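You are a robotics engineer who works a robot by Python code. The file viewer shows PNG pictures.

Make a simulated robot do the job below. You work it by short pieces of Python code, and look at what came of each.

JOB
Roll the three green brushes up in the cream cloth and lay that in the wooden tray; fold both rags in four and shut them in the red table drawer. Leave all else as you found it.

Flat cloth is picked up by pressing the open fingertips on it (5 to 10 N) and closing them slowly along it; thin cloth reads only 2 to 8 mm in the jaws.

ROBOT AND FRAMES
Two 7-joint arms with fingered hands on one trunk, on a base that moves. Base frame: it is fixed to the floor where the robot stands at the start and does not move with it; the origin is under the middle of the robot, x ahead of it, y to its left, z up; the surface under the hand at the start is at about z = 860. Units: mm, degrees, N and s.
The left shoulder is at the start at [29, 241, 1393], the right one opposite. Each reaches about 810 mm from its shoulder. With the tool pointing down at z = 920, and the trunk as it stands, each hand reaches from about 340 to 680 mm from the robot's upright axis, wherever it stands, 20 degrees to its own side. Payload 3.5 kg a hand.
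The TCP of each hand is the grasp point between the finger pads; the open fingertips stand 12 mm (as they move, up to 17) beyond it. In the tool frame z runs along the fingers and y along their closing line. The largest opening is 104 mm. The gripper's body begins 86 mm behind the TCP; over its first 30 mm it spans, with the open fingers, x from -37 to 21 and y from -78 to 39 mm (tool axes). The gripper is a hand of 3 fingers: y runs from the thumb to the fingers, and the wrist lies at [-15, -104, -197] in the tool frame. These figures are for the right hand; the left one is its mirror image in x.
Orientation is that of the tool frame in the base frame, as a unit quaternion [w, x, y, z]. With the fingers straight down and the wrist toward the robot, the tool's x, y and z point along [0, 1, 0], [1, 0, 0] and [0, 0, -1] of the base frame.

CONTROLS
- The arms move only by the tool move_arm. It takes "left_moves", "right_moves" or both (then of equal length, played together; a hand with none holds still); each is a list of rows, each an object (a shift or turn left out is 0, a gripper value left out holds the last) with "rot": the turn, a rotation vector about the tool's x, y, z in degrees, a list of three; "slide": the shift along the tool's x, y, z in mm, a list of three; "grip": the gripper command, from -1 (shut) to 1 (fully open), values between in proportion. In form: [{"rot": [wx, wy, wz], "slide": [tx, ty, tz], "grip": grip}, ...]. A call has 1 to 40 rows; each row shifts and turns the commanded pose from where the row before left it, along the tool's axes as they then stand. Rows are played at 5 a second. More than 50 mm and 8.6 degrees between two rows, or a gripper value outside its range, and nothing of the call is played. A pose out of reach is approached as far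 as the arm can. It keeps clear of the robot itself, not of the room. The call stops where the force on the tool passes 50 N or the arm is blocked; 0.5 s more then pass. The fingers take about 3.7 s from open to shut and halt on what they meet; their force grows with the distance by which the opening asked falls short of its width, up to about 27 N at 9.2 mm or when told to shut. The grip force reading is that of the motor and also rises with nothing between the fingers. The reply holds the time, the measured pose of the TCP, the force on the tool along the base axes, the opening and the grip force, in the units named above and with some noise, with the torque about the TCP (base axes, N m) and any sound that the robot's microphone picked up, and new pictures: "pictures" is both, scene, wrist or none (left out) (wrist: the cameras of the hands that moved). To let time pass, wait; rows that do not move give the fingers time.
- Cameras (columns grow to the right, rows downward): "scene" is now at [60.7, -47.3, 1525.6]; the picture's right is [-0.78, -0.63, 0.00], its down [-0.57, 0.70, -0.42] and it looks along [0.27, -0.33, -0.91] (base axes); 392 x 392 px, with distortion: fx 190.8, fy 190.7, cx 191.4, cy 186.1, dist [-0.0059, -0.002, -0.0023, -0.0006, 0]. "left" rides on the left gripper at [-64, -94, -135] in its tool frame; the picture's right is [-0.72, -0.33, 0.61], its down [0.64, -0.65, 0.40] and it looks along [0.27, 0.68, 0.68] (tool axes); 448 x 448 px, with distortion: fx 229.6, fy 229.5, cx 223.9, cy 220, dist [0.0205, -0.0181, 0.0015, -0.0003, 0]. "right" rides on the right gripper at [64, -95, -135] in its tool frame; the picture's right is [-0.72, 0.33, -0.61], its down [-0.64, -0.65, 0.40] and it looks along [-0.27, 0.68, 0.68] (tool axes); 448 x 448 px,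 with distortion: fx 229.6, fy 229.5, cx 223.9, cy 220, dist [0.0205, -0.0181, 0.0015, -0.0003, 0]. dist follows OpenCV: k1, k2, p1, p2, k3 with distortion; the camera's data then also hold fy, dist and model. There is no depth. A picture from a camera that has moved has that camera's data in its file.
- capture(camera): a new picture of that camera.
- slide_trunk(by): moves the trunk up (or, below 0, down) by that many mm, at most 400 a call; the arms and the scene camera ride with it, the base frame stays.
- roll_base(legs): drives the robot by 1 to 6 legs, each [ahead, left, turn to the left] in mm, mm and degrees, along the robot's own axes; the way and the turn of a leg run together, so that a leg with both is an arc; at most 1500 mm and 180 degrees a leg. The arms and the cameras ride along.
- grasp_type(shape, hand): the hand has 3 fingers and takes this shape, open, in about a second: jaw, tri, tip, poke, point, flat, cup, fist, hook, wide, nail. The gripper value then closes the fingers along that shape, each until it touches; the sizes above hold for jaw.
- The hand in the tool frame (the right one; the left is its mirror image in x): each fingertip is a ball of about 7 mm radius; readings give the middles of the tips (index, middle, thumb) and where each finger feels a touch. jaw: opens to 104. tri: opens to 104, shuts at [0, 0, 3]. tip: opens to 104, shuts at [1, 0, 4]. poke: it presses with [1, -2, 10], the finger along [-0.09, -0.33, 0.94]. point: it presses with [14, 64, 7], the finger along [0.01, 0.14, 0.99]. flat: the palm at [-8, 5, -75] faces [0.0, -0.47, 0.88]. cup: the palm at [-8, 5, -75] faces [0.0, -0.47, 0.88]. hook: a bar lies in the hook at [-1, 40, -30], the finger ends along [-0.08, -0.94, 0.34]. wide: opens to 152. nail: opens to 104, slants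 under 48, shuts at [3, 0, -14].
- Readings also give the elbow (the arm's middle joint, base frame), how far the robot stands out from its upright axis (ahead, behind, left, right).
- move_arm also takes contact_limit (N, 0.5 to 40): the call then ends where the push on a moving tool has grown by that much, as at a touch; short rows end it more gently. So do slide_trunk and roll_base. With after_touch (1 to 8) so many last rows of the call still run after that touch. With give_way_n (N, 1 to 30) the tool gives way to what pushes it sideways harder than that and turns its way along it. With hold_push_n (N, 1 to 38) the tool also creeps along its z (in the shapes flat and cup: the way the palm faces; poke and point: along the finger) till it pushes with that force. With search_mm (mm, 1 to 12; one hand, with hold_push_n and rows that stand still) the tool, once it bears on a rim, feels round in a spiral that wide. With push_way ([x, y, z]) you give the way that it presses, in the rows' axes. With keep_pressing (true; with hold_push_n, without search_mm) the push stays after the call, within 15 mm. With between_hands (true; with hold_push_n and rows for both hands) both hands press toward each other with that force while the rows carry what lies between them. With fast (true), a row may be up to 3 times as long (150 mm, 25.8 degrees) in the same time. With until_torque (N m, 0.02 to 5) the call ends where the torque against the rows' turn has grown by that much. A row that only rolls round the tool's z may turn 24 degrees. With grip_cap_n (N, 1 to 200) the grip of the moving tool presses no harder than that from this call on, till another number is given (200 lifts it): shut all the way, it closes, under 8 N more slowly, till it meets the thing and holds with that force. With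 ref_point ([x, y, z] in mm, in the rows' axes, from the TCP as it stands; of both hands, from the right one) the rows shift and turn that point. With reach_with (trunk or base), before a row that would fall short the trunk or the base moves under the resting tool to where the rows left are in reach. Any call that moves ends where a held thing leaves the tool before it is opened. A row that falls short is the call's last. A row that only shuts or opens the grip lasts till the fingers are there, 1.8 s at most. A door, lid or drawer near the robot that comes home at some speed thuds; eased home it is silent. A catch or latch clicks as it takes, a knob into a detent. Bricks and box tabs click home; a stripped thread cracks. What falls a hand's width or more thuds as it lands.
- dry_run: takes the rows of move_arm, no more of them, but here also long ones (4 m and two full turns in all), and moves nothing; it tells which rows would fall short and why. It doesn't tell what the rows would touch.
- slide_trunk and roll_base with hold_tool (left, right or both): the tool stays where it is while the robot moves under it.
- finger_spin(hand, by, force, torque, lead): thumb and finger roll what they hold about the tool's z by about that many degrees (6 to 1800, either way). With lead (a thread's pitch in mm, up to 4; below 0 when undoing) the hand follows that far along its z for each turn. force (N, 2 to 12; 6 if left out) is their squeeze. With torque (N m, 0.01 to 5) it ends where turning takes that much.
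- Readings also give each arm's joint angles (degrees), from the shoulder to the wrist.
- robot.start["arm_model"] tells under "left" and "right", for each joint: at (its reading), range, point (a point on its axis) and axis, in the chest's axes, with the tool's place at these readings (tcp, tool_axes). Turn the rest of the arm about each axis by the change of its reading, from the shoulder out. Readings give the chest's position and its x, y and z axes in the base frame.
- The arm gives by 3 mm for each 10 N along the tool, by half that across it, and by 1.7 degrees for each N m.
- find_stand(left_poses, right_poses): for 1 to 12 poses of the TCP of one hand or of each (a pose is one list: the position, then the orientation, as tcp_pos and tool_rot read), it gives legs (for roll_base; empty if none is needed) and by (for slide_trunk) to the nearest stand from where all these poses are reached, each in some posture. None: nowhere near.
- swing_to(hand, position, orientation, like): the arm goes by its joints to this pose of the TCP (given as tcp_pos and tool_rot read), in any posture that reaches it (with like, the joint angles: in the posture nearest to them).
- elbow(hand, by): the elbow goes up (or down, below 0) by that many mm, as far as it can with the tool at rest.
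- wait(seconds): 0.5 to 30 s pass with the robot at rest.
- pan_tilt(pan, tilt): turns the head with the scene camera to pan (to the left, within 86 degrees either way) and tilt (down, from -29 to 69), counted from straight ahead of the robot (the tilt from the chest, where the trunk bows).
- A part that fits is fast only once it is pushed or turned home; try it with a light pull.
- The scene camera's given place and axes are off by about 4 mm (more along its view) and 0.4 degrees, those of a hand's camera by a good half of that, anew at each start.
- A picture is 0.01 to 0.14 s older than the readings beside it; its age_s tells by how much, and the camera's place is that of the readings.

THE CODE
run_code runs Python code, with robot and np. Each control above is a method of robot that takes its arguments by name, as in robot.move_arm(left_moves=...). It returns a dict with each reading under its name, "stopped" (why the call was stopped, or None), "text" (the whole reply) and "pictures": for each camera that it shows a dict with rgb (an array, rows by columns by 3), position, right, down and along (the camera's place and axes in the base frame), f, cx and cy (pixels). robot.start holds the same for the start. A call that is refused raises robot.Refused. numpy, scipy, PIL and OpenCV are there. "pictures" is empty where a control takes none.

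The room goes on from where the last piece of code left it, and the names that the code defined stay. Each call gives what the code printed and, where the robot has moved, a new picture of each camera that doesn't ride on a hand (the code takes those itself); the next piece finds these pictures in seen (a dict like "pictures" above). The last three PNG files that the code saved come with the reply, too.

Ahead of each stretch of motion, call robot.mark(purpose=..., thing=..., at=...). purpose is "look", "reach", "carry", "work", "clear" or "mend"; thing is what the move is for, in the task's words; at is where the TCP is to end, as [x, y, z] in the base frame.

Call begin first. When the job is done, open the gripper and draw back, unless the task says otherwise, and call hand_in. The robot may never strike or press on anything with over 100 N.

Request:
begin()

```text
The code runs in /workdir/runs/start0.
time: 0.0
left_tcp_pos: [282.7, -19.8, 921.2]
left_tool_rot: [0.0, 0.707, 0.707, 0.0]
left_wrist_force: [0.0, 0.0, 0.0]
left_ft_torque: [0.0, 0.0, 0.0]
left_opening: 103.5
left_gripper_force: 0.1
left_shape: jaw
left_fingertips: [[-6.1, 57.4, 3.0], [10.6, 59.4, 3.8], [-0.6, -58.6, 2.2]]
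left_joint angles: [2.3, 4.8, -61.5, 105.6, -29.4, -83.5, 60.6]
left_elbow: [47.0, 241.0, 1090.0]
right_tcp_pos: [300.4, -438.8, 977.1]
right_tool_rot: [0.0, 0.706, 0.708, -0.001]
right_wrist_force: [0.0, 0.0, 0.0]
right_ft_torque: [0.0, 0.0, 0.0]
right_opening: 103.5
right_gripper_force: 0.1
right_shape: jaw
right_fingertips: [[6.2, 58.2, 2.8], [-11.1, 58.5, 3.6], [0.9, -58.8, 2.1]]
right_joint angles: [-38.9, 46.9, 21.0, 118.2, 43.0, -47.0, 10.1]
right_elbow: [-79.0, -468.0, 1224.0]
trunk travel left (down, up): [-487.0, 267.0]
robot x, y, heading: [-1.6, 3.1, -0.2]
stands out: [380.0, 240.0, 310.0, 540.0]
chest position: [9.5, -0.0, 1393.3]
chest axes: [[0.9997, 0.0, -0.0263], [0.0, 1.0, 0.0], [0.0263, 0.0, 0.9997]]
head pan, tilt: [-50.9, 65.2]
at 0 s; pictures: scene
```

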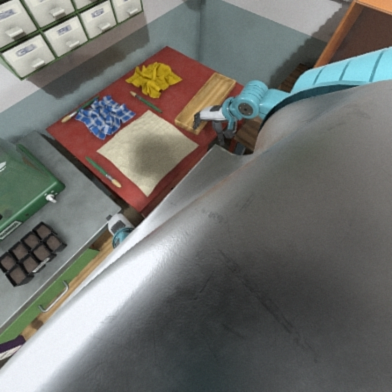

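```python
import json, os
from PIL import Image
print(robot.start.keys())
for k,v in robot.start.items():
    if k not in('pictures','text'): print(k, v)
print({k:{a:(b if a!='rgb' else b.shape) for a,b in v.items()} for k,v in robot.start['pictures'].items()})
def save(p,name,s=2):
    im=Image.fromarray(p['rgb']); im=im.resize((im.width*s,im.height*s),Image.LANCZOS); im.save(name)
for c in ['scene','left','right']:
    r=robot.capture(camera=c)
    print(r.keys())
    p=r['pictures'][c]
    print({a:b for a,b in p.items() if a!='rgb'})
    save(p,c+'.png',3 if c=='scene' else 2)
```

```text
dict_keys(['stopped', 'text', 'time', 'left_tcp_pos', 'left_tool_rot', 'left_wrist_force', 'left_ft_torque', 'left_opening', 'left_gripper_force', 'left_shape', 'left_fingertips', 'left_joint angles', 'left_elbow', 'right_tcp_pos', 'right_tool_rot', 'right_wrist_force', 'right_ft_torque', 'right_opening', 'right_gripper_force', 'right_shape', 'right_fingertips', 'right_joint angles', 'right_elbow', 'trunk travel left (down, up)', 'robot x, y, heading', 'stands out', 'chest position', 'chest axes', 'head pan, tilt', 'pictures', 'arm_model'])
stopped None
time 0.0
left_tcp_pos [282.7, -19.8, 921.2]
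left_tool_rot [0.0, 0.707, 0.707, 0.0]
left_wrist_force [0.0, 0.0, 0.0]
left_ft_torque [0.0, 0.0, 0.0]
left_opening 103.5
left_gripper_force 0.1
left_shape jaw
left_fingertips [[-6.1, 57.4, 3.0], [10.6, 59.4, 3.8], [-0.6, -58.6, 2.2]]
left_joint angles [2.3, 4.8, -61.5, 105.6, -29.4, -83.5, 60.6]
left_elbow [47.0, 241.0, 1090.0]
right_tcp_pos [300.4, -438.8, 977.1]
right_tool_rot [0.0, 0.706, 0.708, -0.001]
right_wrist_force [0.0, 0.0, 0.0]
right_ft_torque [0.0, 0.0, 0.0]
right_opening 103.5
right_gripper_force 0.1
right_shape jaw
right_fingertips [[6.2, 58.2, 2.8], [-11.1, 58.5, 3.6], [0.9, -58.8, 2.1]]
right_joint angles [-38.9, 46.9, 21.0, 118.2, 43.0, -47.0, 10.1]
right_elbow [-79.0, -468.0, 1224.0]
trunk travel left (down, up) [-487.0, 267.0]
robot x, y, heading [-1.6, 3.1, -0.2]
stands out [380.0, 240.0, 310.0, 540.0]
chest position [9.5, -0.0, 1393.3]
chest axes [[0.9997, 0.0, -0.0263], [0.0, 1.0, 0.0], [0.0263, 0.0, 0.9997]]
head pan, tilt [-50.9, 65.2]
arm_model {'left': {'at': [2.26, 4.83, -61.51, 105.58, -29.36, -83.53, 60.63], 'range': [[-66.0, 170.0], [-23.0, 147.0], [-147.0, 147.0], [2.0, 144.0], [-164.0, 164.0], [-115.0, 115.0], [-172.0, 172.0]], 'point': [[20.0, 173.5, 0.0], [20.0, 240.5, 0.0], [23.5, 248.1, -90.1], [45.6, 240.8, -301.9], [90.6, 159.2, -310.8], [176.1, -4.8, -270.2], [210.3, -4.8, -313.3]], 'axis': [[0.0, -1.0, 0.0], [0.9992, 0.0, 0.0394], [-0.0392, -0.0843, 0.9957], [-0.8766, -0.4754, -0.0748], [-0.4514, 0.8662, -0.2142], [-0.6823, -0.4898, -0.5427], [-0.6222, -0.0005, 0.7828]], 'slides': [False, False, False, False, False, False, False], 'tcp': [285.6, -19.8, -464.7], 'tool_axes': [[0.0003, 1.0, 0.0009], [0.9997, -0.0003, 0.0258], [0.0258, 0.0009, -0.9997]]}, 'right': {'at': [-38.92, 46.92, 21.04, 118.19, 43.02, -47.03, 10.05], 'range':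 [[-66.0, 170.0], [-23.0, 147.0], [-147.0, 147.0], [2.0, 144.0], [-164.0, 164.0], [-115.0, 115.0], [-172.0, 172.0]], 'point': [[20.0, -173.5, 0.0], [20.0, -240.5, 0.0], [-18.8, -306.6, -48.1], [-83.8, -467.9, -171.3], [5.4, -478.2, -197.6], [192.4, -453.8, -213.8], [226.6, -453.8, -256.9]], 'axis': [[0.0, -1.0, 0.0], [-0.778, 0.0, 0.6283], [-0.4291, -0.7304, -0.5314], [0.149, -0.6375, 0.7559], [0.9879, 0.1289, -0.086], [0.138, -0.9843, 0.11], [0.6217, -0.0003, -0.7832]], 'slides': [False, False, False, False, False, False, False], 'tcp': [301.8, -438.8, -408.4], 'tool_axes': [[-0.0013, 1.0, -0.0015], [0.9997, 0.0013, 0.0252], [0.0252, -0.0014, -0.9997]]}}
{'scene': {'position': array([  60.7,  -47.3, 1525.6]), 'right': array([-0.7757, -0.6311,  0.    ]), 'down': array([-0.5727,  0.7039, -0.4202]), 'along': array([ 0.2652, -0.3259, -0.9074]), 'f': 190.8, 'cx': 191.4, 'cy': 186.1, 'fy': 190.7, 'dist': array([-0.0059, -0.002 , -0.0023, -0.0006,  0.    ]), 'model': 'radial', 'age_s': 0.023, 'rgb': (392, 392, 3)}, 'right': {'position': array([ 206.3, -374.7, 1112.5]), 'right': array([ 0.3283, -0.7183,  0.6134]), 'down': array([-0.6521, -0.6422, -0.403 ]), 'along': array([ 0.6834, -0.2676, -0.6792]), 'f': 229.6, 'cx': 223.9, 'cy': 220.0, 'fy': 229.5, 'dist': array([ 0.0205, -0.0181,  0.0015, -0.0003,  0.    ]), 'model': 'radial', 'age_s': 0.031, 'rgb': (448, 448, 3)}, 'left': {'position': array([ 189.3,  -83.3, 1055.9]), 'right': array([-0.3263, -0.7182, -0.6145]), 'down': array([-0.6531,  0.6413, -0.4027]), 'along': array([ 0.6833,  0.27  , -0.6784]), 'f': 229.6, 'cx': 223.9, 'cy': 220.0, 'fy': 229.5, 'dist': array([ 0.0205, -0.0181,  0.0015, -0.0003,  0.    ]), 'model': 'radial', 'age_s': 0.043, 'rgb': (448, 448, 3)}}
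dict_keys(['stopped', 'text', 'taken', 'pictures'])
{'position': array([  60.7,  -47.3, 1525.6]), 'right': array([-0.7757, -0.6311,  0.    ]), 'down': array([-0.5727,  0.7039, -0.4202]), 'along': array([ 0.2652, -0.3259, -0.9074]), 'f': 190.8, 'cx': 191.4, 'cy': 186.1, 'fy': 190.7, 'dist': array([-0.0059, -0.002 , -0.0023, -0.0006,  0.    ]), 'model': 'radial', 'age_s': 0.023}
dict_keys(['stopped', 'text', 'taken', 'pictures'])
{'position': array([ 189.3,  -83.3, 1055.9]), 'right': array([-0.3263, -0.7182, -0.6145]), 'down': array([-0.6531,  0.6413, -0.4027]), 'along': array([ 0.6833,  0.27  , -0.6784]), 'f': 229.6, 'cx': 223.9, 'cy': 220.0, 'fy': 229.5, 'dist': array([ 0.0205, -0.0181,  0.0015, -0.0003,  0.    ]), 'model': 'radial', 'age_s': 0.043}
dict_keys(['stopped', 'text', 'taken', 'pictures'])
{'position': array([ 206.3, -374.7, 1112.5]), 'right': array([ 0.3283, -0.7183,  0.6134]), 'down': array([-0.6521, -0.6422, -0.403 ]), 'along': array([ 0.6834, -0.2676, -0.6792]), 'f': 229.6, 'cx': 223.9, 'cy': 220.0, 'fy': 229.5, 'dist': array([ 0.0205, -0.0181,  0.0015, -0.0003,  0.    ]), 'model': 'radial', 'age_s': 0.031}
at 0 s; pictures: scene.png, left.png, right.png
```

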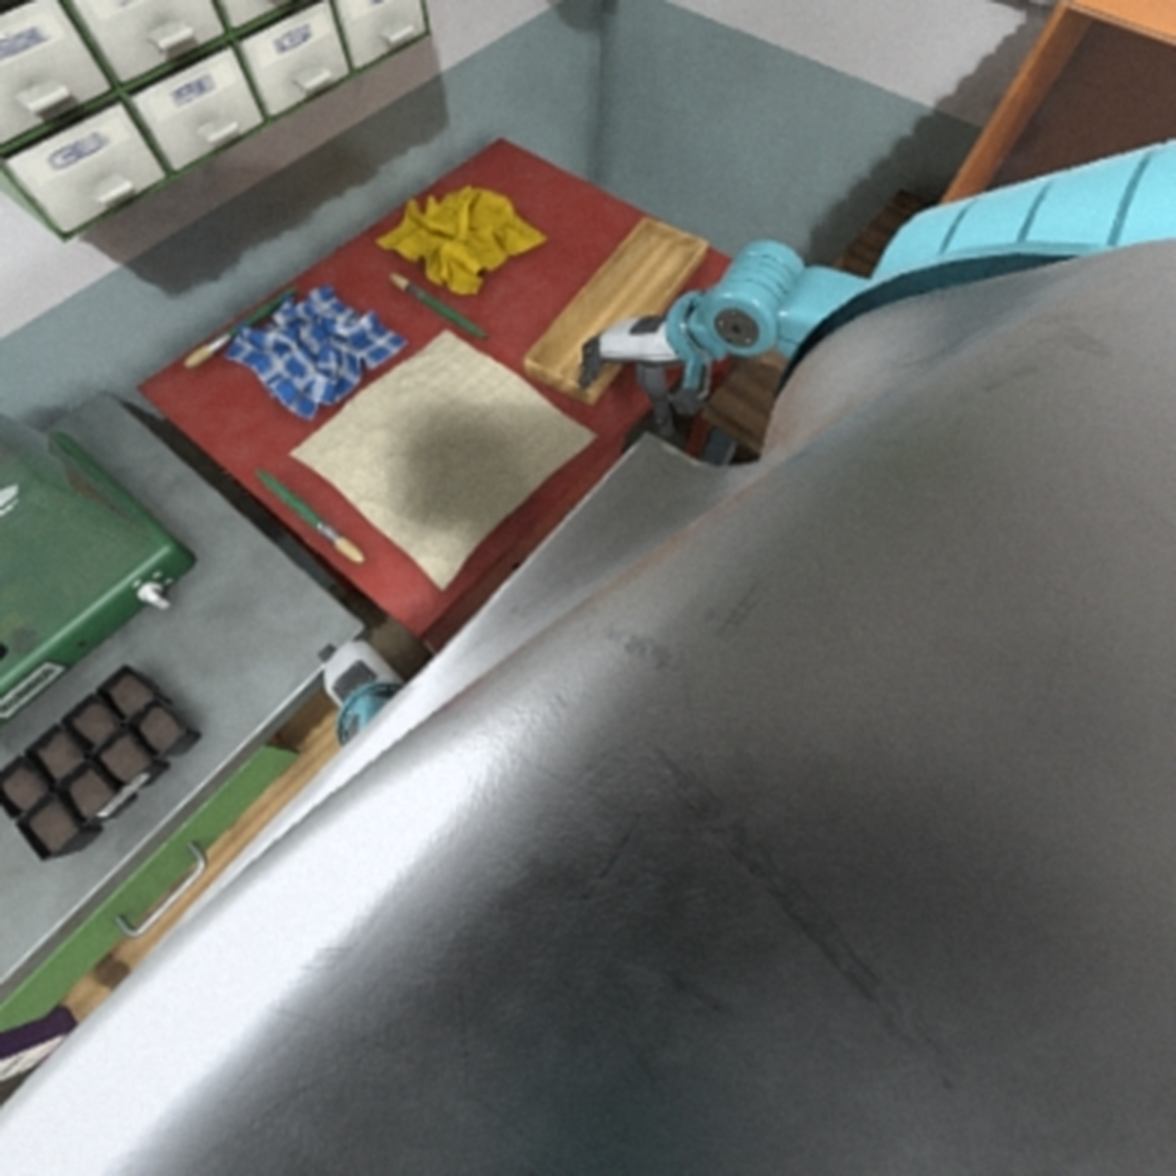

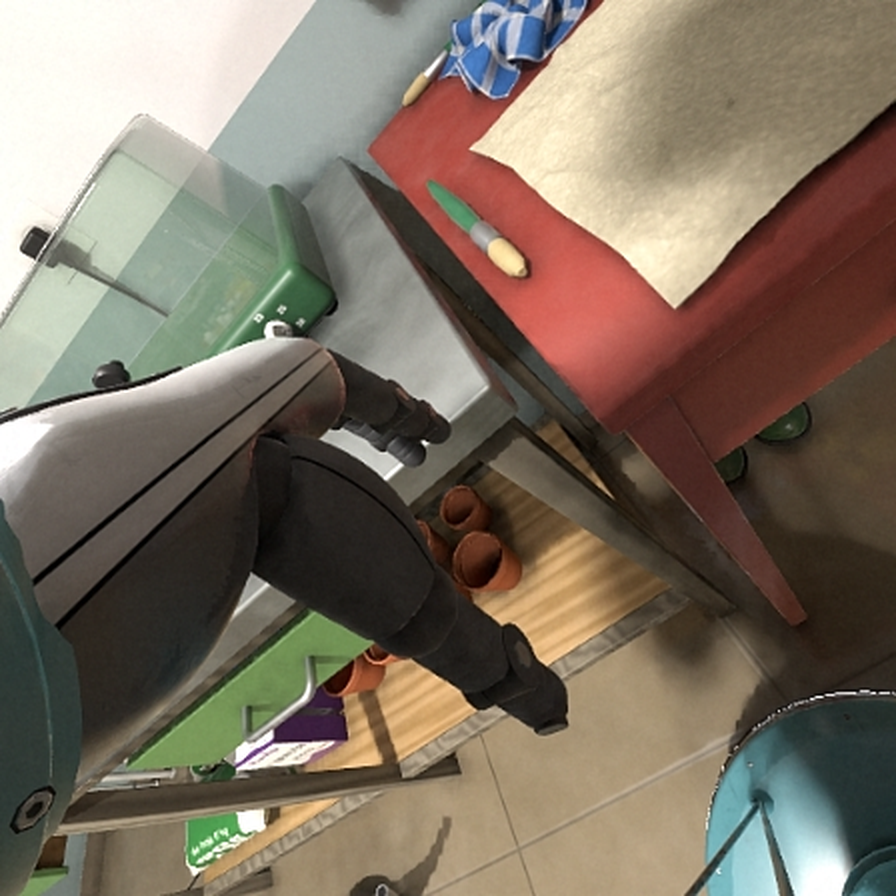

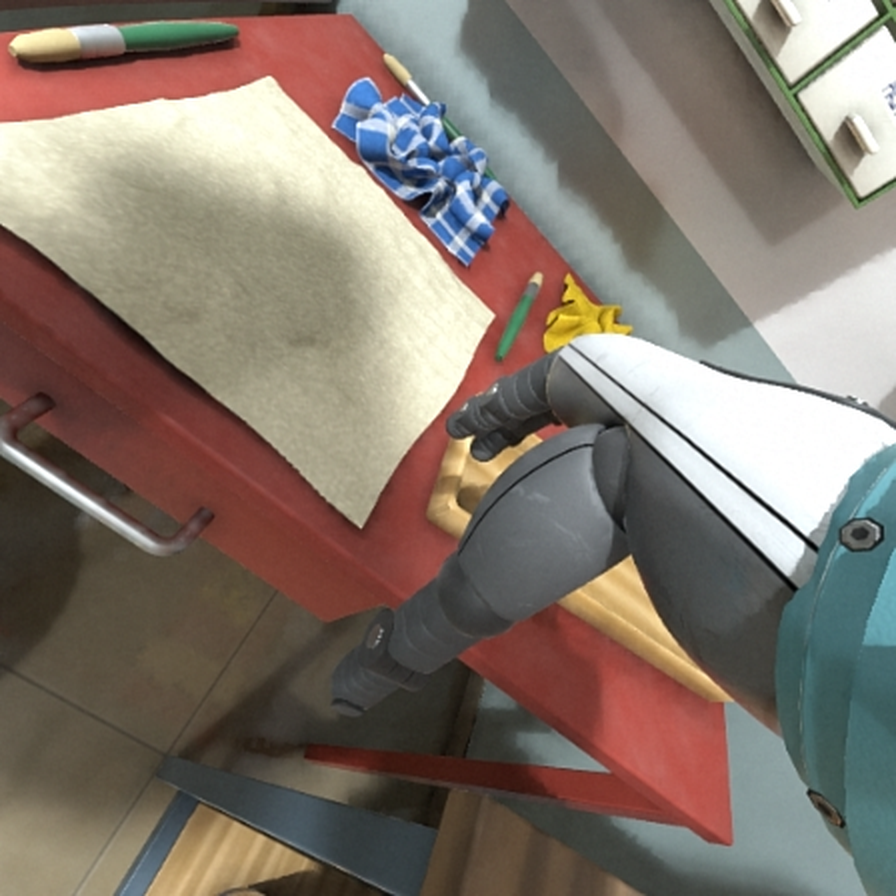

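```python
import cv2
from scipy.spatial.transform import Rotation as Rot
from PIL import ImageDraw
P0={c:robot.capture(camera=c)['pictures'][c] for c in ['scene','left','right']}
def Kmat(p): return np.array([[p['f'],0,p['cx']],[0,p.get('fy',p['f']),p['cy']],[0,0,1.]])
def Rc(p):
    R=np.array([p['right'],p['down'],p['along']],float)
    U,_,V=np.linalg.svd(R); return U@V
def ray(p,u,v):
    xy=cv2.undistortPoints(np.array([[[u,v]]],float),Kmat(p),np.array(p['dist'],float))[0,0]
    d=Rc(p).T@np.array([xy[0],xy[1],1.]); return d/np.linalg.norm(d)
def onz(p,u,v,z):
    d=ray(p,u,v); o=np.array(p['position'],float); return o+d*(z-o[2])/d[2]
def proj(p,X):
    X=np.atleast_2d(np.array(X,float)); Y=(X-np.array(p['position']))@Rc(p).T
    x=Y[:,0]/Y[:,2]; y=Y[:,1]/Y[:,2]; k1,k2,p1,p2,k3=p['dist']; r2=x*x+y*y
    s=1+k1*r2+k2*r2**2+k3*r2**3
    xd=x*s+2*p1*x*y+p2*(r2+2*x*x); yd=y*s+p1*(r2+2*y*y)+2*p2*x*y
    out=np.stack([p['f']*xd+p['cx'],p.get('fy',p['f'])*yd+p['cy']],1)
    out[(Y[:,2]<=0)|(r2>3.5)]=-1e4
    return out
def tri(obs):
    A=np.zeros((3,3));b=np.zeros(3);L=[]
    for p,u,v in obs:
        d=ray(p,u,v);o=np.array(p['position'],float);M=np.eye(3)-np.outer(d,d);A+=M;b+=M@o;L.append((M,o))
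    X=np.linalg.solve(A,b); return X.round(1),[round(float(np.linalg.norm(M@(X-o))),1) for M,o in L]
def s2(u,s): return (u+0.5)/s-0.5
S,L,R=P0['scene'],P0['left'],P0['right']
def o(p,u,v,s): return (p,s2(u,s),s2(v,s))
print('cloth far-left',tri([o(S,290,454,3),o(L,469,149,2),o(R,271,76,2)]))
print('cloth near-left',tri([o(S,443,590,3),o(L,676,307,2)]))
print('cloth far-right',tri([o(S,446,329,3),o(R,495,316,2)]))
print('cloth near-right',tri([o(S,597,436,3),o(R,362,528,2)]))
print('table far-left',tri([o(S,137,387,3),o(L,368,150,2),o(R,352,15,2)]))
print('table near-left',tri([o(S,418,637,3),o(L,603,420,2)]))
print('brush1 tip',tri([o(S,361,559,3),o(L,526,273,2),o(R,10,48,2)]))
print('brush1 end',tri([o(S,258,472,3),o(L,429,182,2),o(R,239,32,2)]))
```

```text
cloth far-left (array([ 662.9, -157.2,  860.5]), [3.7, 1.8, 2.5])
cloth near-left (array([ 365.1, -151.2,  841.7]), [0.8, 0.8])
cloth far-right (array([ 662. , -463. ,  857.9]), [5.3, 5.3])
cloth near-right (array([ 344.4, -445.3,  875. ]), [2.1, 2.1])
table far-left (array([944.9, -89.5, 851. ]), [5.6, 3.0, 4.2])
table near-left (array([351.1, -85.9, 824.3]), [2.6, 2.6])
brush1 tip (array([ 459.6, -109.9,  863.5]), [6.3, 4.7, 3.2])
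brush1 end (array([ 673.8, -111.2,  862.3]), [2.0, 0.6, 1.4])
at 0 s; pictures: none, as the robot has not moved
```

```python
def ortho(p,z=860,xr=(280,1000),yr=(-950,0),s=1.0,grid=50,name=None,pts=None):
    # picture: up = +x, left = +y
    H=int((xr[1]-xr[0])*s);W=int((yr[1]-yr[0])*s)
    xs=xr[1]-(np.arange(H)+.5)/s; ys=yr[1]-(np.arange(W)+.5)/s
    X,Y=np.meshgrid(xs,ys,indexing='ij')
    uv=proj(p,np.stack([X.ravel(),Y.ravel(),np.full(X.size,z)],1)).astype(np.float32)
    im=cv2.remap(p['rgb'],uv[:,0].reshape(H,W),uv[:,1].reshape(H,W),cv2.INTER_CUBIC)
    im=Image.fromarray(im)
    if grid:
        d=ImageDraw.Draw(im,'RGBA')
        for x in range(int(np.ceil(xr[0]/grid))*grid,int(xr[1])+1,grid):
            d.line([(0,(xr[1]-x)*s),(W,(xr[1]-x)*s)],fill=(255,255,255,60)); d.text((2,(xr[1]-x)*s),str(x),fill=(0,255,255,255))
        for y in range(int(np.ceil(yr[0]/grid))*grid,int(yr[1])+1,grid):
            d.line([((yr[1]-y)*s,0),((yr[1]-y)*s,H)],fill=(255,255,255,60)); d.text(((yr[1]-y)*s+2,2),str(y),fill=(0,255,255,255))
        if pts is not None:
            for q in pts:
                a,b=(yr[1]-q[1])*s,(xr[1]-q[0])*s; d.ellipse([a-3,b-3,a+3,b+3],outline=(255,0,255,255))
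    if name: im.save(name)
    return im
ortho(S,name='a.png',s=1.1,yr=(-1000,0));ortho(L,name='b.png',s=1.1,yr=(-1000,0));ortho(R,name='c.png',s=1.1,yr=(-1000,0))
```

```text
at 0 s; pictures: a.png, b.png, c.png
```

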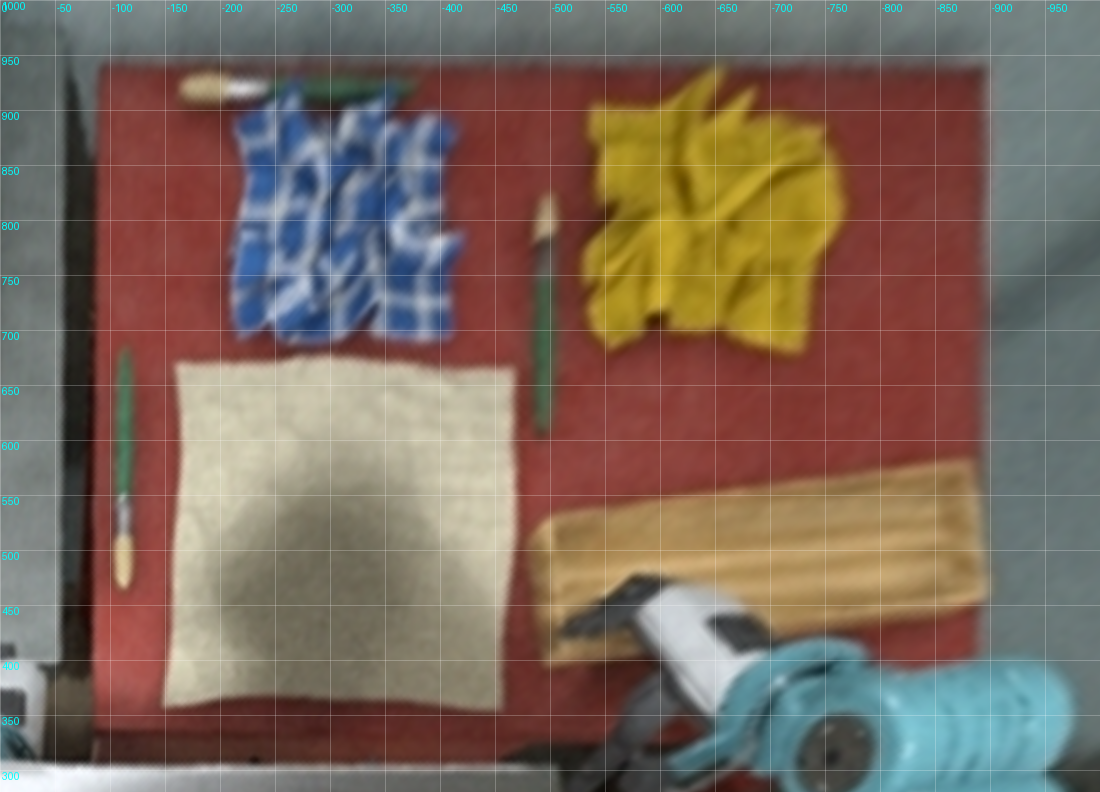

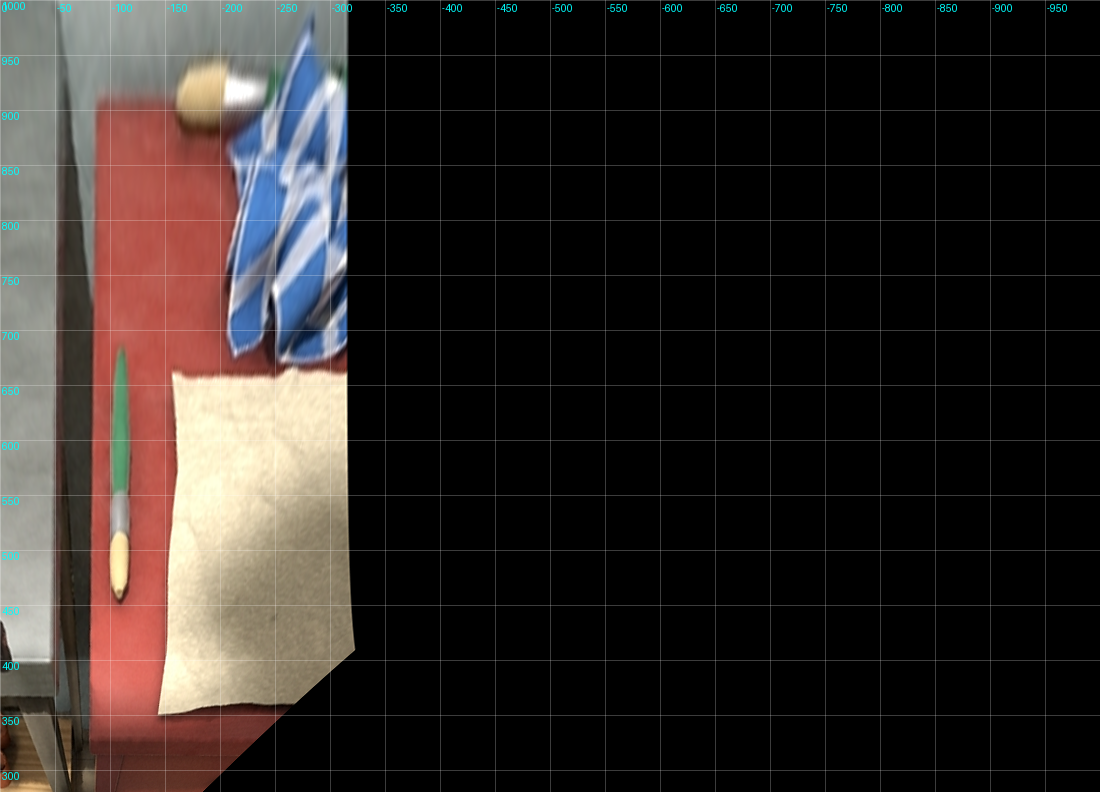

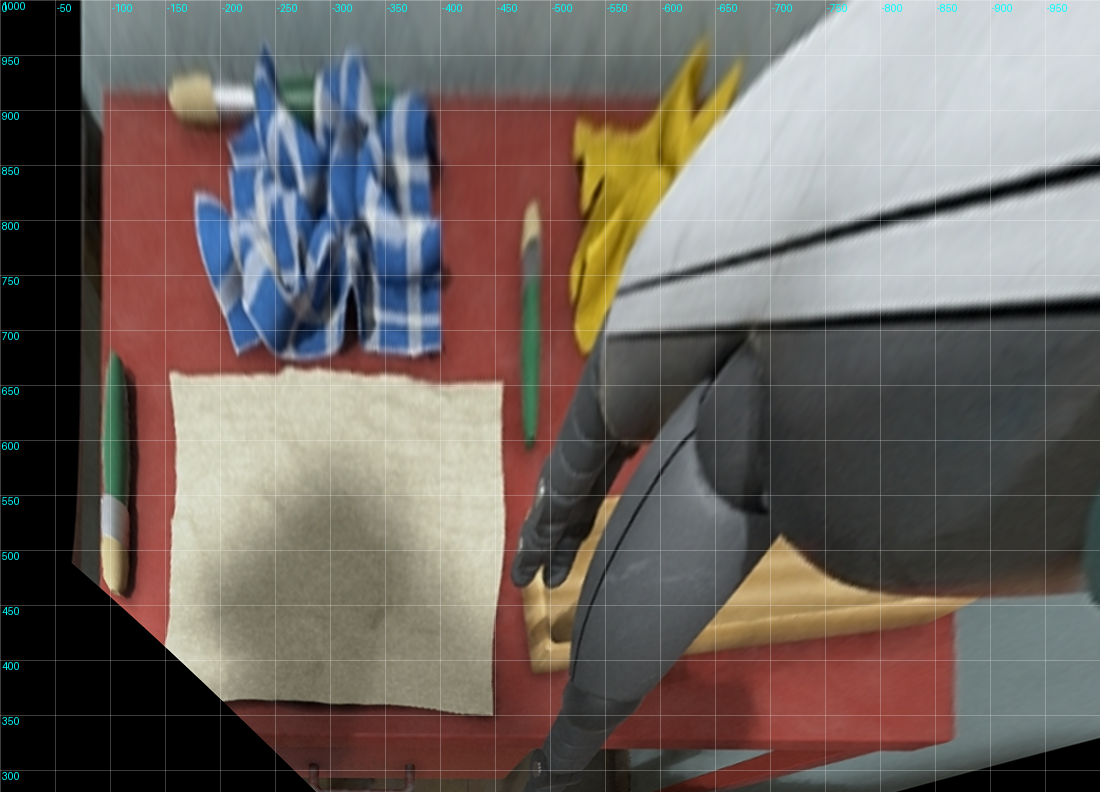

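```python
print('cab bottom right',tri([o(S,430,35,3),o(R,858,208,2)]))
for z in (1100,1150,1200,1250): print(z,onz(S,s2(65,3),s2(238,3),z).round(),onz(S,s2(430,3),s2(35,3),z).round())
print('table far right',onz(S,s2(501,3),s2(138,3),855).round())
def onx(p,u,v,x):
    d=ray(p,u,v); o_=np.array(p['position'],float); return o_+d*(x-o_[0])/d[0]
for x in (335,345,355): print(x,[onx(R,s2(u,2),s2(v,2),x).round() for u,v in [(45,402),(207,514),(328,621)]])
QD=[0,0.70711,0.70711,0]
for pos in ([915,-270,870],[880,-270,870],[700,-490,870],[570,-110,870],[490,-690,900],[880,-700,870]):
    for h in ('left','right'):
        r=robot.find_stand(**{h+'_poses':[pos+QD]})
        print(pos,h,r['text'])
```

```text
cab bottom right (array([ 775.9, -631.4, 1146.2]), [3.2, 3.2])
1100 [ 873. -146. 1100.] [ 865. -708. 1100.]
1150 [ 778. -135. 1150.] [ 770. -631. 1150.]
1200 [ 682. -123. 1200.] [ 676. -553. 1200.]
1250 [ 587. -112. 1250.] [ 582. -475. 1250.]
table far right [ 942. -901.  855.]
335 [array([ 335., -257.,  776.]), array([ 335., -373.,  777.]), array([ 335., -499.,  738.])]
345 [array([ 345., -248.,  750.]), array([ 345., -373.,  751.]), array([ 345., -509.,  709.])]
355 [array([ 355., -238.,  724.]), array([ 355., -373.,  725.]), array([ 355., -518.,  680.])]
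[915, -270, 870] left legs: [[75.0, -150.0, 0.0], [0.0, 0.0, -60.0]]
by: -400.0
[915, -270, 870] right legs: [[150.0, -300.0, 0.0], [0.0, 0.0, 60.0]]
by: -200.0
[880, -270, 870] left legs: [[75.0, -75.0, 0.0], [0.0, 0.0, -60.0]]
by: -400.0
[880, -270, 870] right legs: [[75.0, 0.0, 0.0], [0.0, 0.0, 30.0]]
by: -400.0
[700, -490, 870] left legs: [[150.0, -300.0, 0.0], [0.0, 0.0, -30.0]]
by: -200.0
[700, -490, 870] right legs: [[75.0, -75.0, 0.0]]
by: -300.0
[570, -110, 870] left legs: [[75.0, -75.0, 0.0]]
by: -200.0
[570, -110, 870] right legs: []
by: -200.0
[490, -690, 900] left legs: [[75.0, -300.0, 0.0], [0.0, 0.0, -60.0]]
by: -200.0
[490, -690, 900] right legs: [[75.0, -150.0, 0.0]]
by: -100.0
[880, -700, 870] left legs: [[150.0, -300.0, 0.0], [0.0, 0.0, -90.0]]
by: -300.0
[880, -700, 870] right legs: [[150.0, -300.0, 0.0], [0.0, 0.0, 30.0]]
by: -200.0
at 0 s; pictures: scene
```

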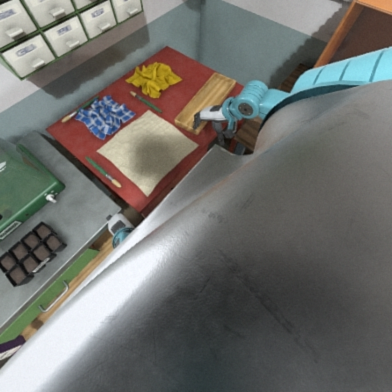

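```python
ortho(R,z=0,xr=(-400,1100),yr=(-1300,400),s=0.55,grid=100,name='a.png')
ortho(L,z=0,xr=(-400,1100),yr=(-800,900),s=0.55,grid=100,name='b.png')
ortho(S,z=0,xr=(-600,1100),yr=(-1500,400),s=0.55,grid=100,name='c.png')
```

```text
at 0 s; pictures: a.png, b.png, c.png
```

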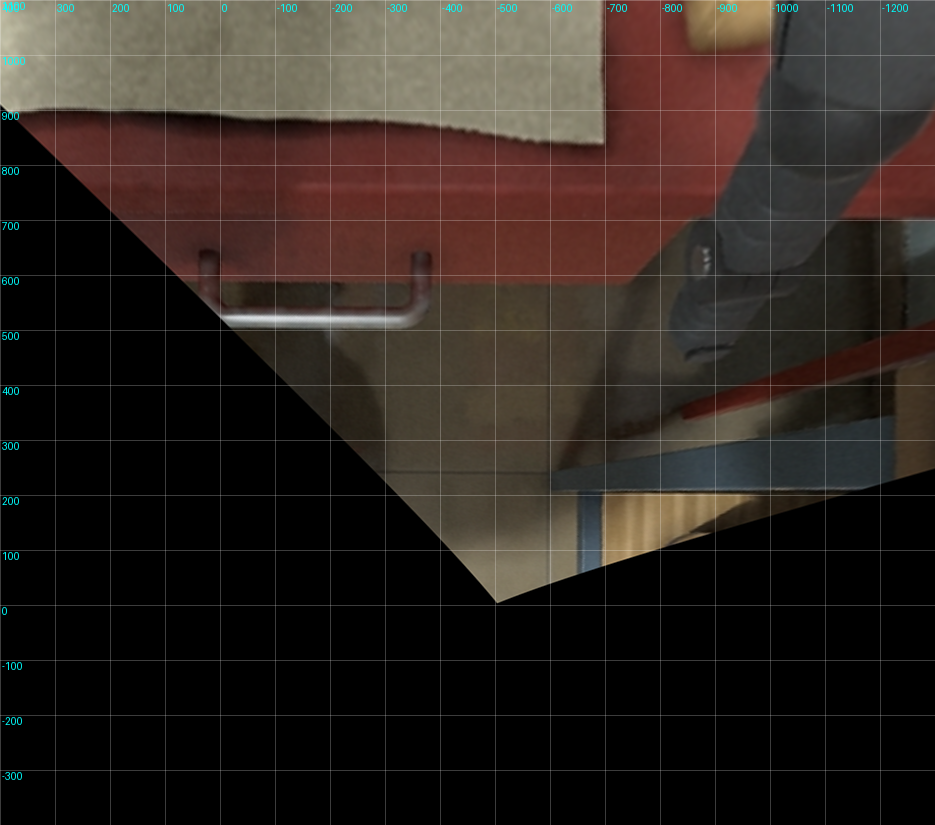

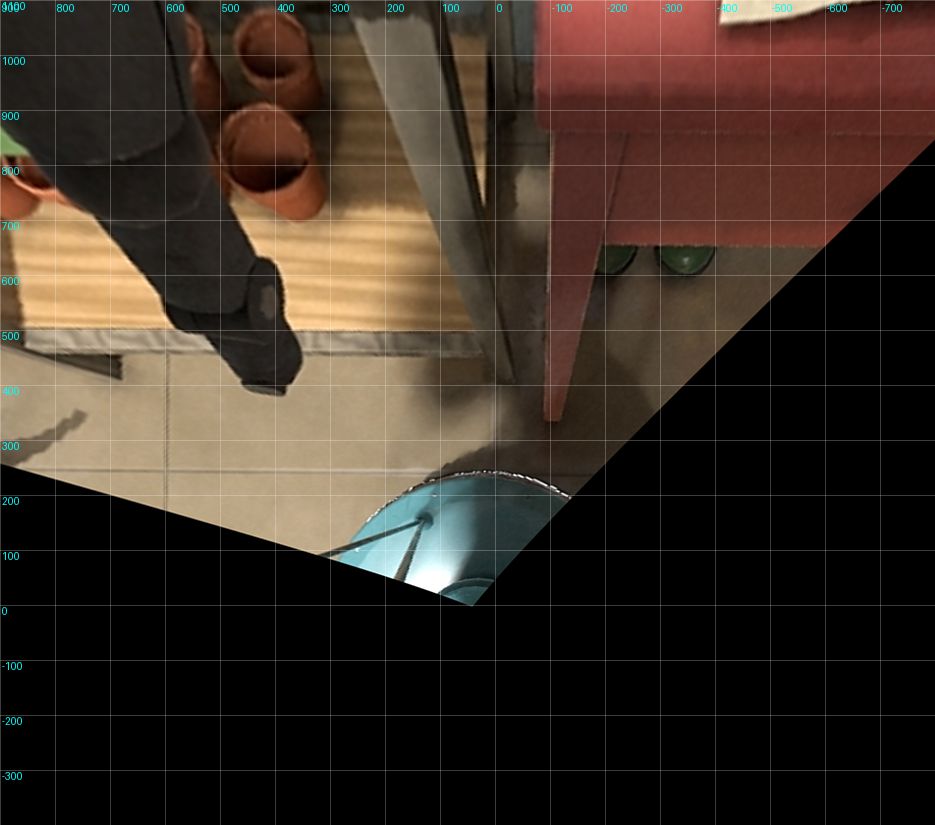

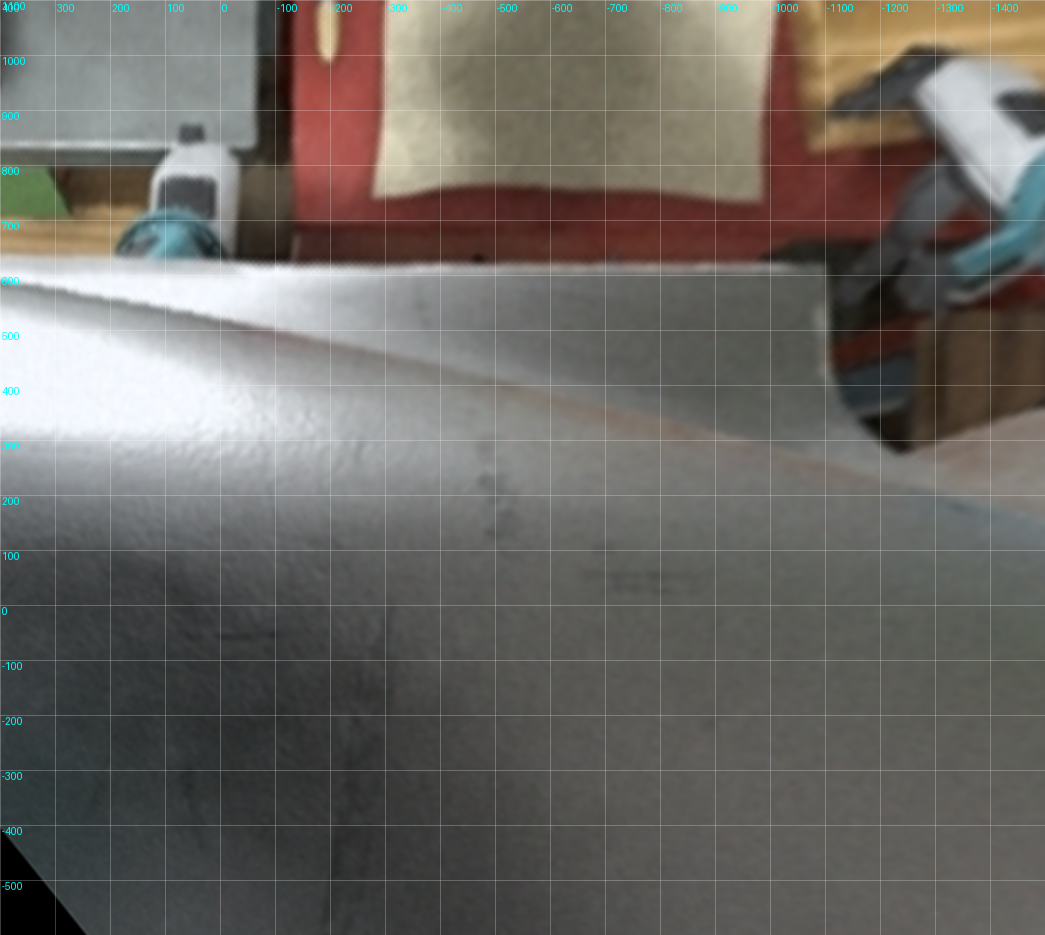

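```python
robot.mark(purpose="look",thing="room to the right of the red table",at=[300,-439,977])
r=robot.pan_tilt(pan=-80,tilt=30)
S2=r['pictures']['scene']; print({a:b for a,b in S2.items() if a!='rgb'})
save(S2,'a.png',3)
```

```text
{'position': array([  38.2,  -90.1, 1573.9]), 'right': array([-0.9847, -0.1744,  0.    ]), 'down': array([-0.0873,  0.4929, -0.8657]), 'along': array([ 0.151 , -0.8524, -0.5006]), 'f': 190.8, 'cx': 191.4, 'cy': 186.1, 'fy': 190.7, 'dist': array([-0.0059, -0.002 , -0.0023, -0.0006,  0.    ]), 'model': 'radial', 'age_s': 0.038}
at 1 s; pictures: scene, a.png
```

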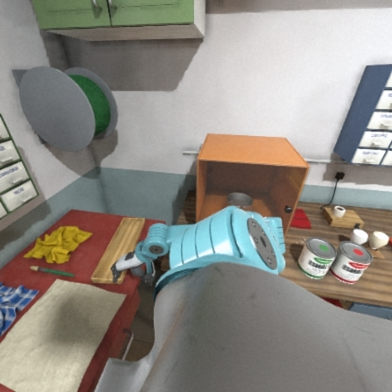

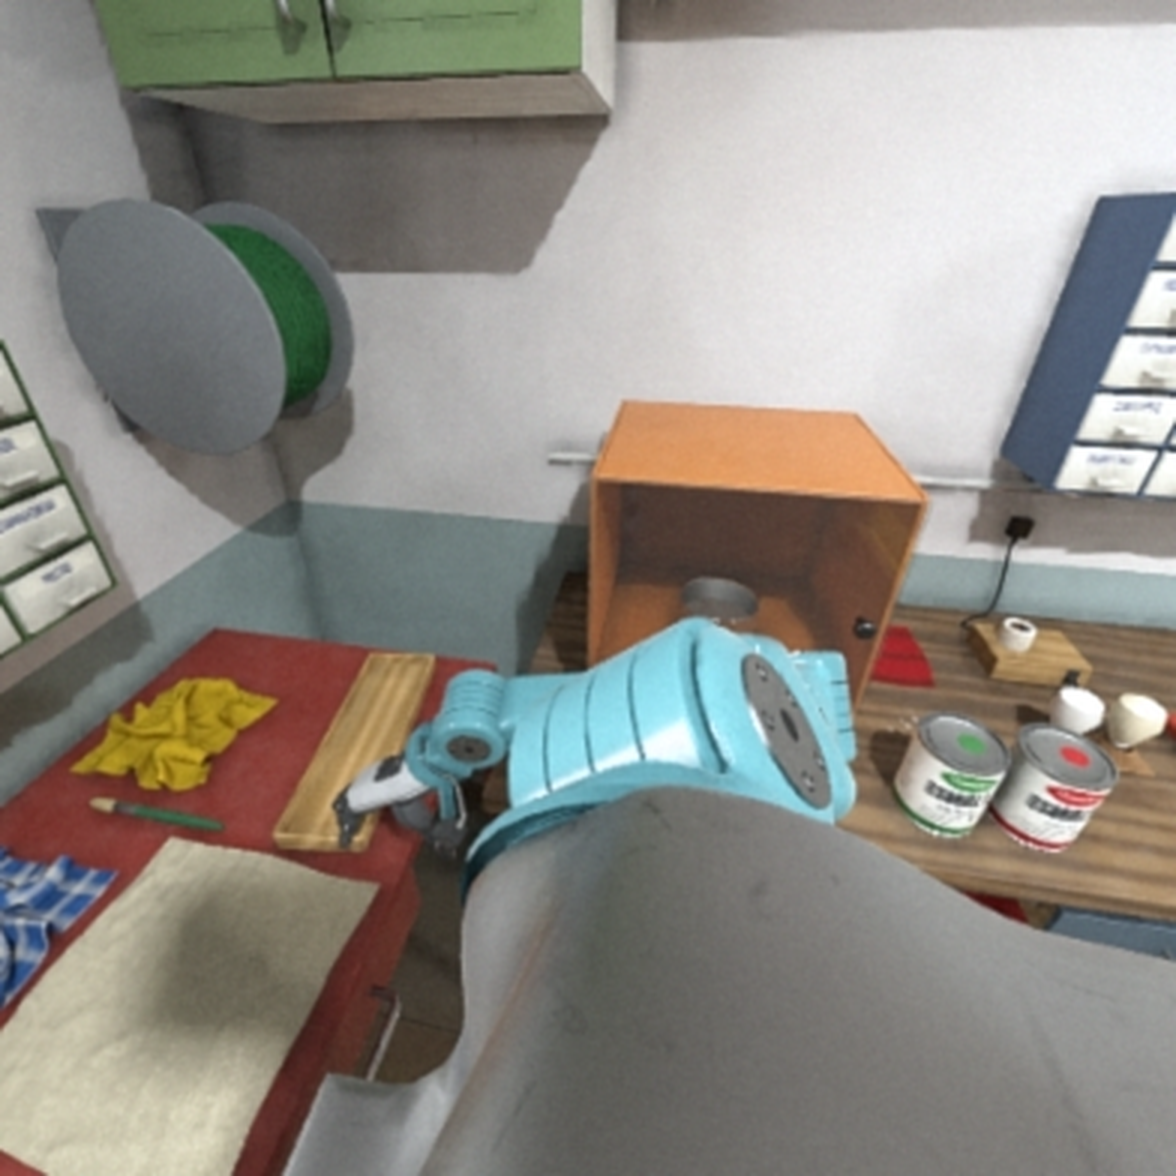

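```python
print('orange top front left',tri([o(S,1065,3,3),o(S2,594,474,3)]))
print('side table back-left corner',tri([o(S,904,190,3),o(S2,568,572,3)]))
print('red far right',tri([o(S,501,138,3),o(S2,214,629,3)]))
for z in (1200,1230,1260):
    print(z,[onz(S2,s2(u,3),s2(v,3),z).round() for u,v in [(594,474),(927,497),(624,400),(856,413)]])
for z in (750,800,850):
    print(z,[onz(S2,s2(u,3),s2(v,3),z).round() for u,v in [(568,572),(1176,912),(960,885),(945,830),(1040,845)]])
print('cab', tri([o(S2,116,585,3),o(R,858,208,2),o(S,430,35,3)]))
print('handle R base', tri([o(S2,375,990,3),o(R,207,514,2)]))
print('handle R bend', tri([o(S2,396,1003,3),o(R,163,549,2)]))
ortho(S2,z=855,name='a.png',s=1.1,yr=(-1000,0))
```

```text
orange top front left (array([ 138.3, -813.8, 1284. ]), [2.5, 2.5])
side table back-left corner (array([  251.8, -1206. ,   882.2]), [1.2, 1.2])
red far right (array([ 903.6, -863.4,  884.8]), [0.3, 0.3])
1200 [array([  171., -1027.,  1200.]), array([ -372., -1021.,  1200.]), array([  170., -1535.,  1200.]), array([ -377., -1513.,  1200.])]
1230 [array([ 160., -952., 1230.]), array([-339., -947., 1230.]), array([  159., -1419.,  1230.]), array([ -344., -1399.,  1230.])]
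1260 [array([ 149., -877., 1260.]), array([-306., -872., 1260.]), array([  149., -1303.,  1260.]), array([ -311., -1285.,  1260.])]
750 [array([  294., -1420.,   750.]), array([-715., -663.,  750.]), array([-430., -656.,  750.]), array([-441., -748.,  750.]), array([-577., -744.,  750.])]
800 [array([  279., -1340.,   800.]), array([-669., -628.,  800.]), array([-402., -622.,  800.]), array([-412., -708.,  800.]), array([-540., -705.,  800.])]
850 [array([  263., -1259.,   850.]), array([-624., -593.,  850.]), array([-373., -587.,  850.]), array([-383., -668.,  850.]), array([-503., -665.,  850.])]
cab (array([ 778.2, -632.9, 1146.4]), [1.3, 3.6, 3.2])
handle R base (array([ 331.6, -372.9,  785.9]), [0.1, 0.1])
handle R bend (array([ 302.2, -367.3,  778.9]), [0.9, 0.9])
at 1 s; pictures: a.png
```

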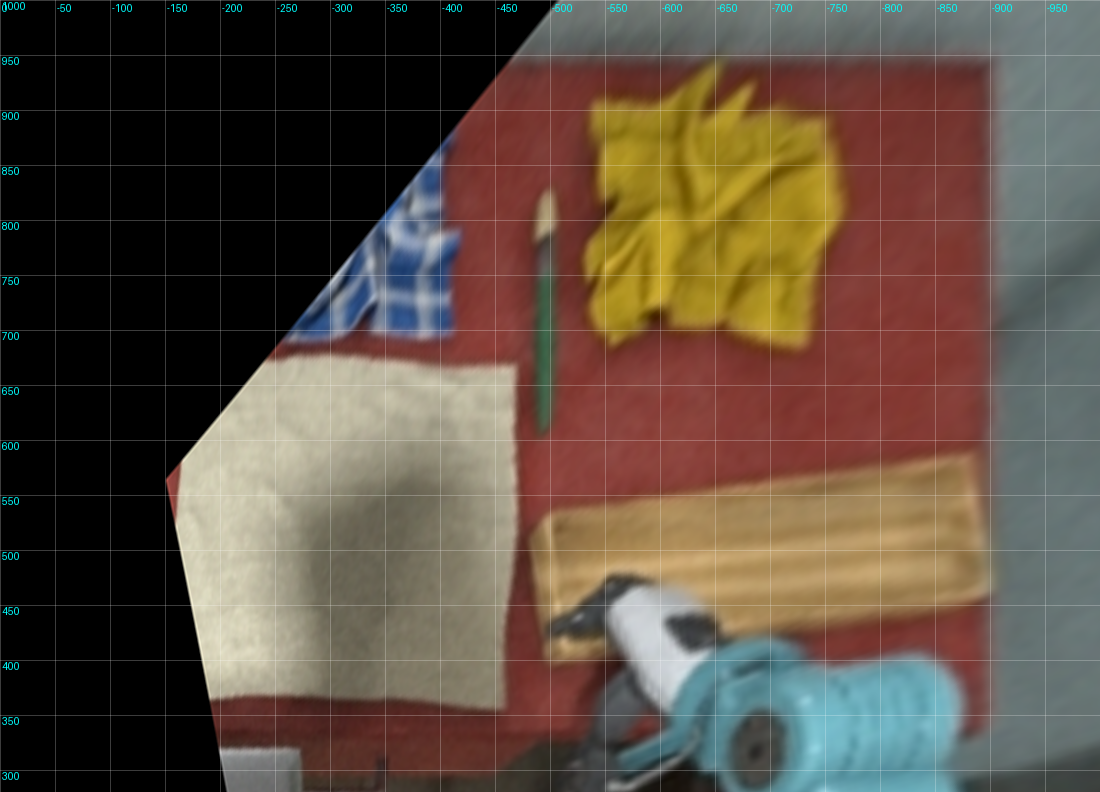

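```python
from scipy.spatial.transform import Slerp
from scipy.optimize import least_squares
ST=dict(robot.start)
def upd(r):
    for k,v in r.items():
        if k not in ('pictures',): ST[k]=v
    return r
R0=np.array([[0,1,0],[1,0,0],[0,0,-1.]])
def ori(yaw=0,tilt=0,roll=0):
    return Rot.from_euler('z',yaw,degrees=True)*Rot.from_euler('y',-tilt,degrees=True)*Rot.from_euler('x',roll,degrees=True)*Rot.from_matrix(R0)
def q2R(q): return Rot.from_quat([q[1],q[2],q[3],q[0]])
def R2q(Rr):
    q=Rr.as_quat(); return [float(q[3]),float(q[0]),float(q[1]),float(q[2])]
def pose(h): return np.array(ST[h+'_tcp_pos'],float),q2R(ST[h+'_tool_rot'])
def ypr(Rr):
    e=(Rr*Rot.from_matrix(R0).inv()).as_euler('ZYX',degrees=True); return np.array([e[0],-e[1],e[2]]).round(1)
def show(r=None):
    r=r or ST
    print('t',ST['time'],'stopped',r.get('stopped'),'base',ST['robot x, y, heading'],'chest',ST['chest position'],'out',ST['stands out'])
    for h in('left','right'):
        print(' ',h,ST[h+'_tcp_pos'],ypr(pose(h)[1]),'F',ST[h+'_wrist_force'],'open',ST[h+'_opening'],'gf',ST[h+'_gripper_force'],'elb',ST[h+'_elbow'],'q',ST[h+'_joint angles'])
AM=robot.start['arm_model']
def fk(h,q):
    m=AM[h]; Rm=np.eye(3); t=np.zeros(3); pts=[]
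    for i in range(7):
        pts.append(Rm@np.array(m['point'][i])+t)
        Ri=Rot.from_rotvec(np.array(m['axis'][i])*np.radians(q[i]-m['at'][i])).as_matrix(); p=np.array(m['point'][i])
        t=t+Rm@(p-Ri@p); Rm=Rm@Ri
    return Rm@np.array(m['tcp'])+t, Rm@np.array(m['tool_axes']).T, pts
def chest(bx,by,hd,z):
    Rz=Rot.from_euler('z',hd,degrees=True).as_matrix()
    return np.array([bx,by,0])+Rz@np.array([10,0,z]), Rz@Rot.from_euler('y',1.5,degrees=True).as_matrix()
def ik(h,pos,Rr,ch,q0=None,elb=None):
    c,Rch=ch; m=AM[h]; lo,hi=np.array(m['range']).T
    q0=np.array(q0 if q0 is not None else [20,25,-10,80,0,-30,0],float)
    def f(q):
        p,Rm,pts=fk(h,q); e=list(c+Rch@p-pos)+list(200*Rot.from_matrix((Rch@Rm)@Rr.as_matrix().T).as_rotvec())
        return np.array(e+list(0.01*(q-q0)))
    s=least_squares(f,np.clip(q0,lo+4,hi-4),bounds=(lo+3,hi-3))
    p,Rm,pts=fk(h,s.x)
    return round(float(np.linalg.norm(f(s.x)[:6])),1),s.x.round(),(c+Rch@pts[3]).round(),(c+Rch@pts[5]).round()
for z in (1243,1193,1143):
  for tilt in (15,25):
    print(z,tilt,ik('right',np.array([902,-240,868.]),ori(0,tilt),chest(75,-40,30,z)))
print()
for z in (1243,1193):
    ch=chest(20,-295,0,z)
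    print(z,'b1',ik('left',np.array([575,-110,868.]),ori(-90),ch))
    print('b3',ik('right',np.array([700,-488,868.]),ori(90),ch))
    print('b3 roll',ik('right',np.array([690,-488,868.]),ori(90,0,-20),ch),ori(90,0,-20).as_matrix()[:,2])
    print('near',ik('left',np.array([370,-200,868.]),ori(0),ch))
    print('near',ik('right',np.array([370,-400,868.]),ori(0),ch))
    print('far',ik('right',np.array([690,-400,868.]),ori(0),ch))
    print('tray',ik('right',np.array([480,-690,900.]),ori(7),ch))
```

```text
1243 15 (0.0, array([ 46.,  31.,   2.,  36.,  14., -34.,   7.]), array([ 475., -266., 1079.]), array([ 750., -255., 1032.]))
1243 25 (0.0, array([ 37.,  29.,   6.,  45.,   7., -25.,  14.]), array([ 448., -274., 1046.]), array([ 724., -255., 1003.]))
1193 15 (0.0, array([ 45.,  32.,   4.,  48.,  13., -45.,   9.]), array([ 471., -277., 1027.]), array([ 750., -255., 1032.]))
1193 25 (0.0, array([ 36.,  31.,   7.,  57.,   8., -36.,  14.]), array([ 446., -285.,  996.]), array([ 724., -255., 1003.]))
1143 15 (0.0, array([ 46.,  34.,   4.,  55.,  13., -54.,   9.]), array([ 475., -282.,  985.]), array([ 750., -255., 1032.]))
1143 25 (0.0, array([ 37.,  32.,   7.,  64.,  10., -45.,  13.]), array([ 451., -291.,  954.]), array([ 724., -255., 1003.]))

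1243 b1 (0.0, array([ 57.,   7.,  -5.,  35.,  45., -91., -92.]), array([ 312.,  -22., 1094.]), array([ 590.,   -5., 1065.]))
b3 (73.4, array([  71.,    7.,  -36.,   11.,   74.,  -66., -100.]), array([ 340., -557., 1159.]), array([ 609., -577., 1081.]))
b3 roll (24.8, array([  68.,    5.,   -6.,   11.,   50.,  -63., -115.]), array([ 337., -561., 1148.]), array([ 602., -584., 1062.])) [ 3.42020143e-01 -4.66127266e-17 -9.39692621e-01]
near (0.0, array([ -7.,  -5., -26., 128., -22., -86.,  17.]), array([ 30., -95., 943.]), array([ 266., -185., 1065.]))
near (0.0, array([ -7.,  -4., -25., 129., -20., -87.,  16.]), array([  30., -502.,  942.]), array([ 266., -415., 1065.]))
far (0.0, array([ 60.,  -9., -13.,  28.,  -5., -51.,  19.]), array([ 317., -480., 1111.]), array([ 586., -415., 1065.]))
tray (0.0, array([  9.,  42.,   2., 104.,  43., -72.,   2.]), array([ 109., -738., 1025.]), array([ 378., -718., 1097.]))
1193 b1 (0.0, array([ 57.,   9.,  -9.,  46.,  50., -98., -84.]), array([ 311.,  -12., 1045.]), array([ 590.,   -5., 1065.]))
b3 (65.2, array([ 75.,   7., -33.,  11.,  70., -72., -97.]), array([ 346., -559., 1132.]), array([ 619., -580., 1076.]))
b3 roll (15.2, array([  73.,    5.,    1.,   11.,   42.,  -69., -112.]), array([ 344., -563., 1123.]), array([ 615., -588., 1059.])) [ 3.42020143e-01 -4.66127266e-17 -9.39692621e-01]
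near (0.0, array([ -2.,  -7., -27., 134., -23., -98.,  14.]), array([  59., -106.,  894.]), array([ 266., -185., 1065.]))
near (0.0, array([ -2.,  -6., -26., 135., -21., -98.,  14.]), array([  60., -493.,  893.]), array([ 266., -415., 1065.]))
far (0.0, array([ 59.,  -8., -13.,  41.,  -4., -62.,  17.]), array([ 315., -485., 1054.]), array([ 586., -415., 1065.]))
tray (0.0, array([ 13.,  44.,   4., 108.,  46., -80.,   4.]), array([ 122., -747.,  988.]), array([ 378., -718., 1097.]))
at 1 s; pictures: none, as the robot has not moved
```

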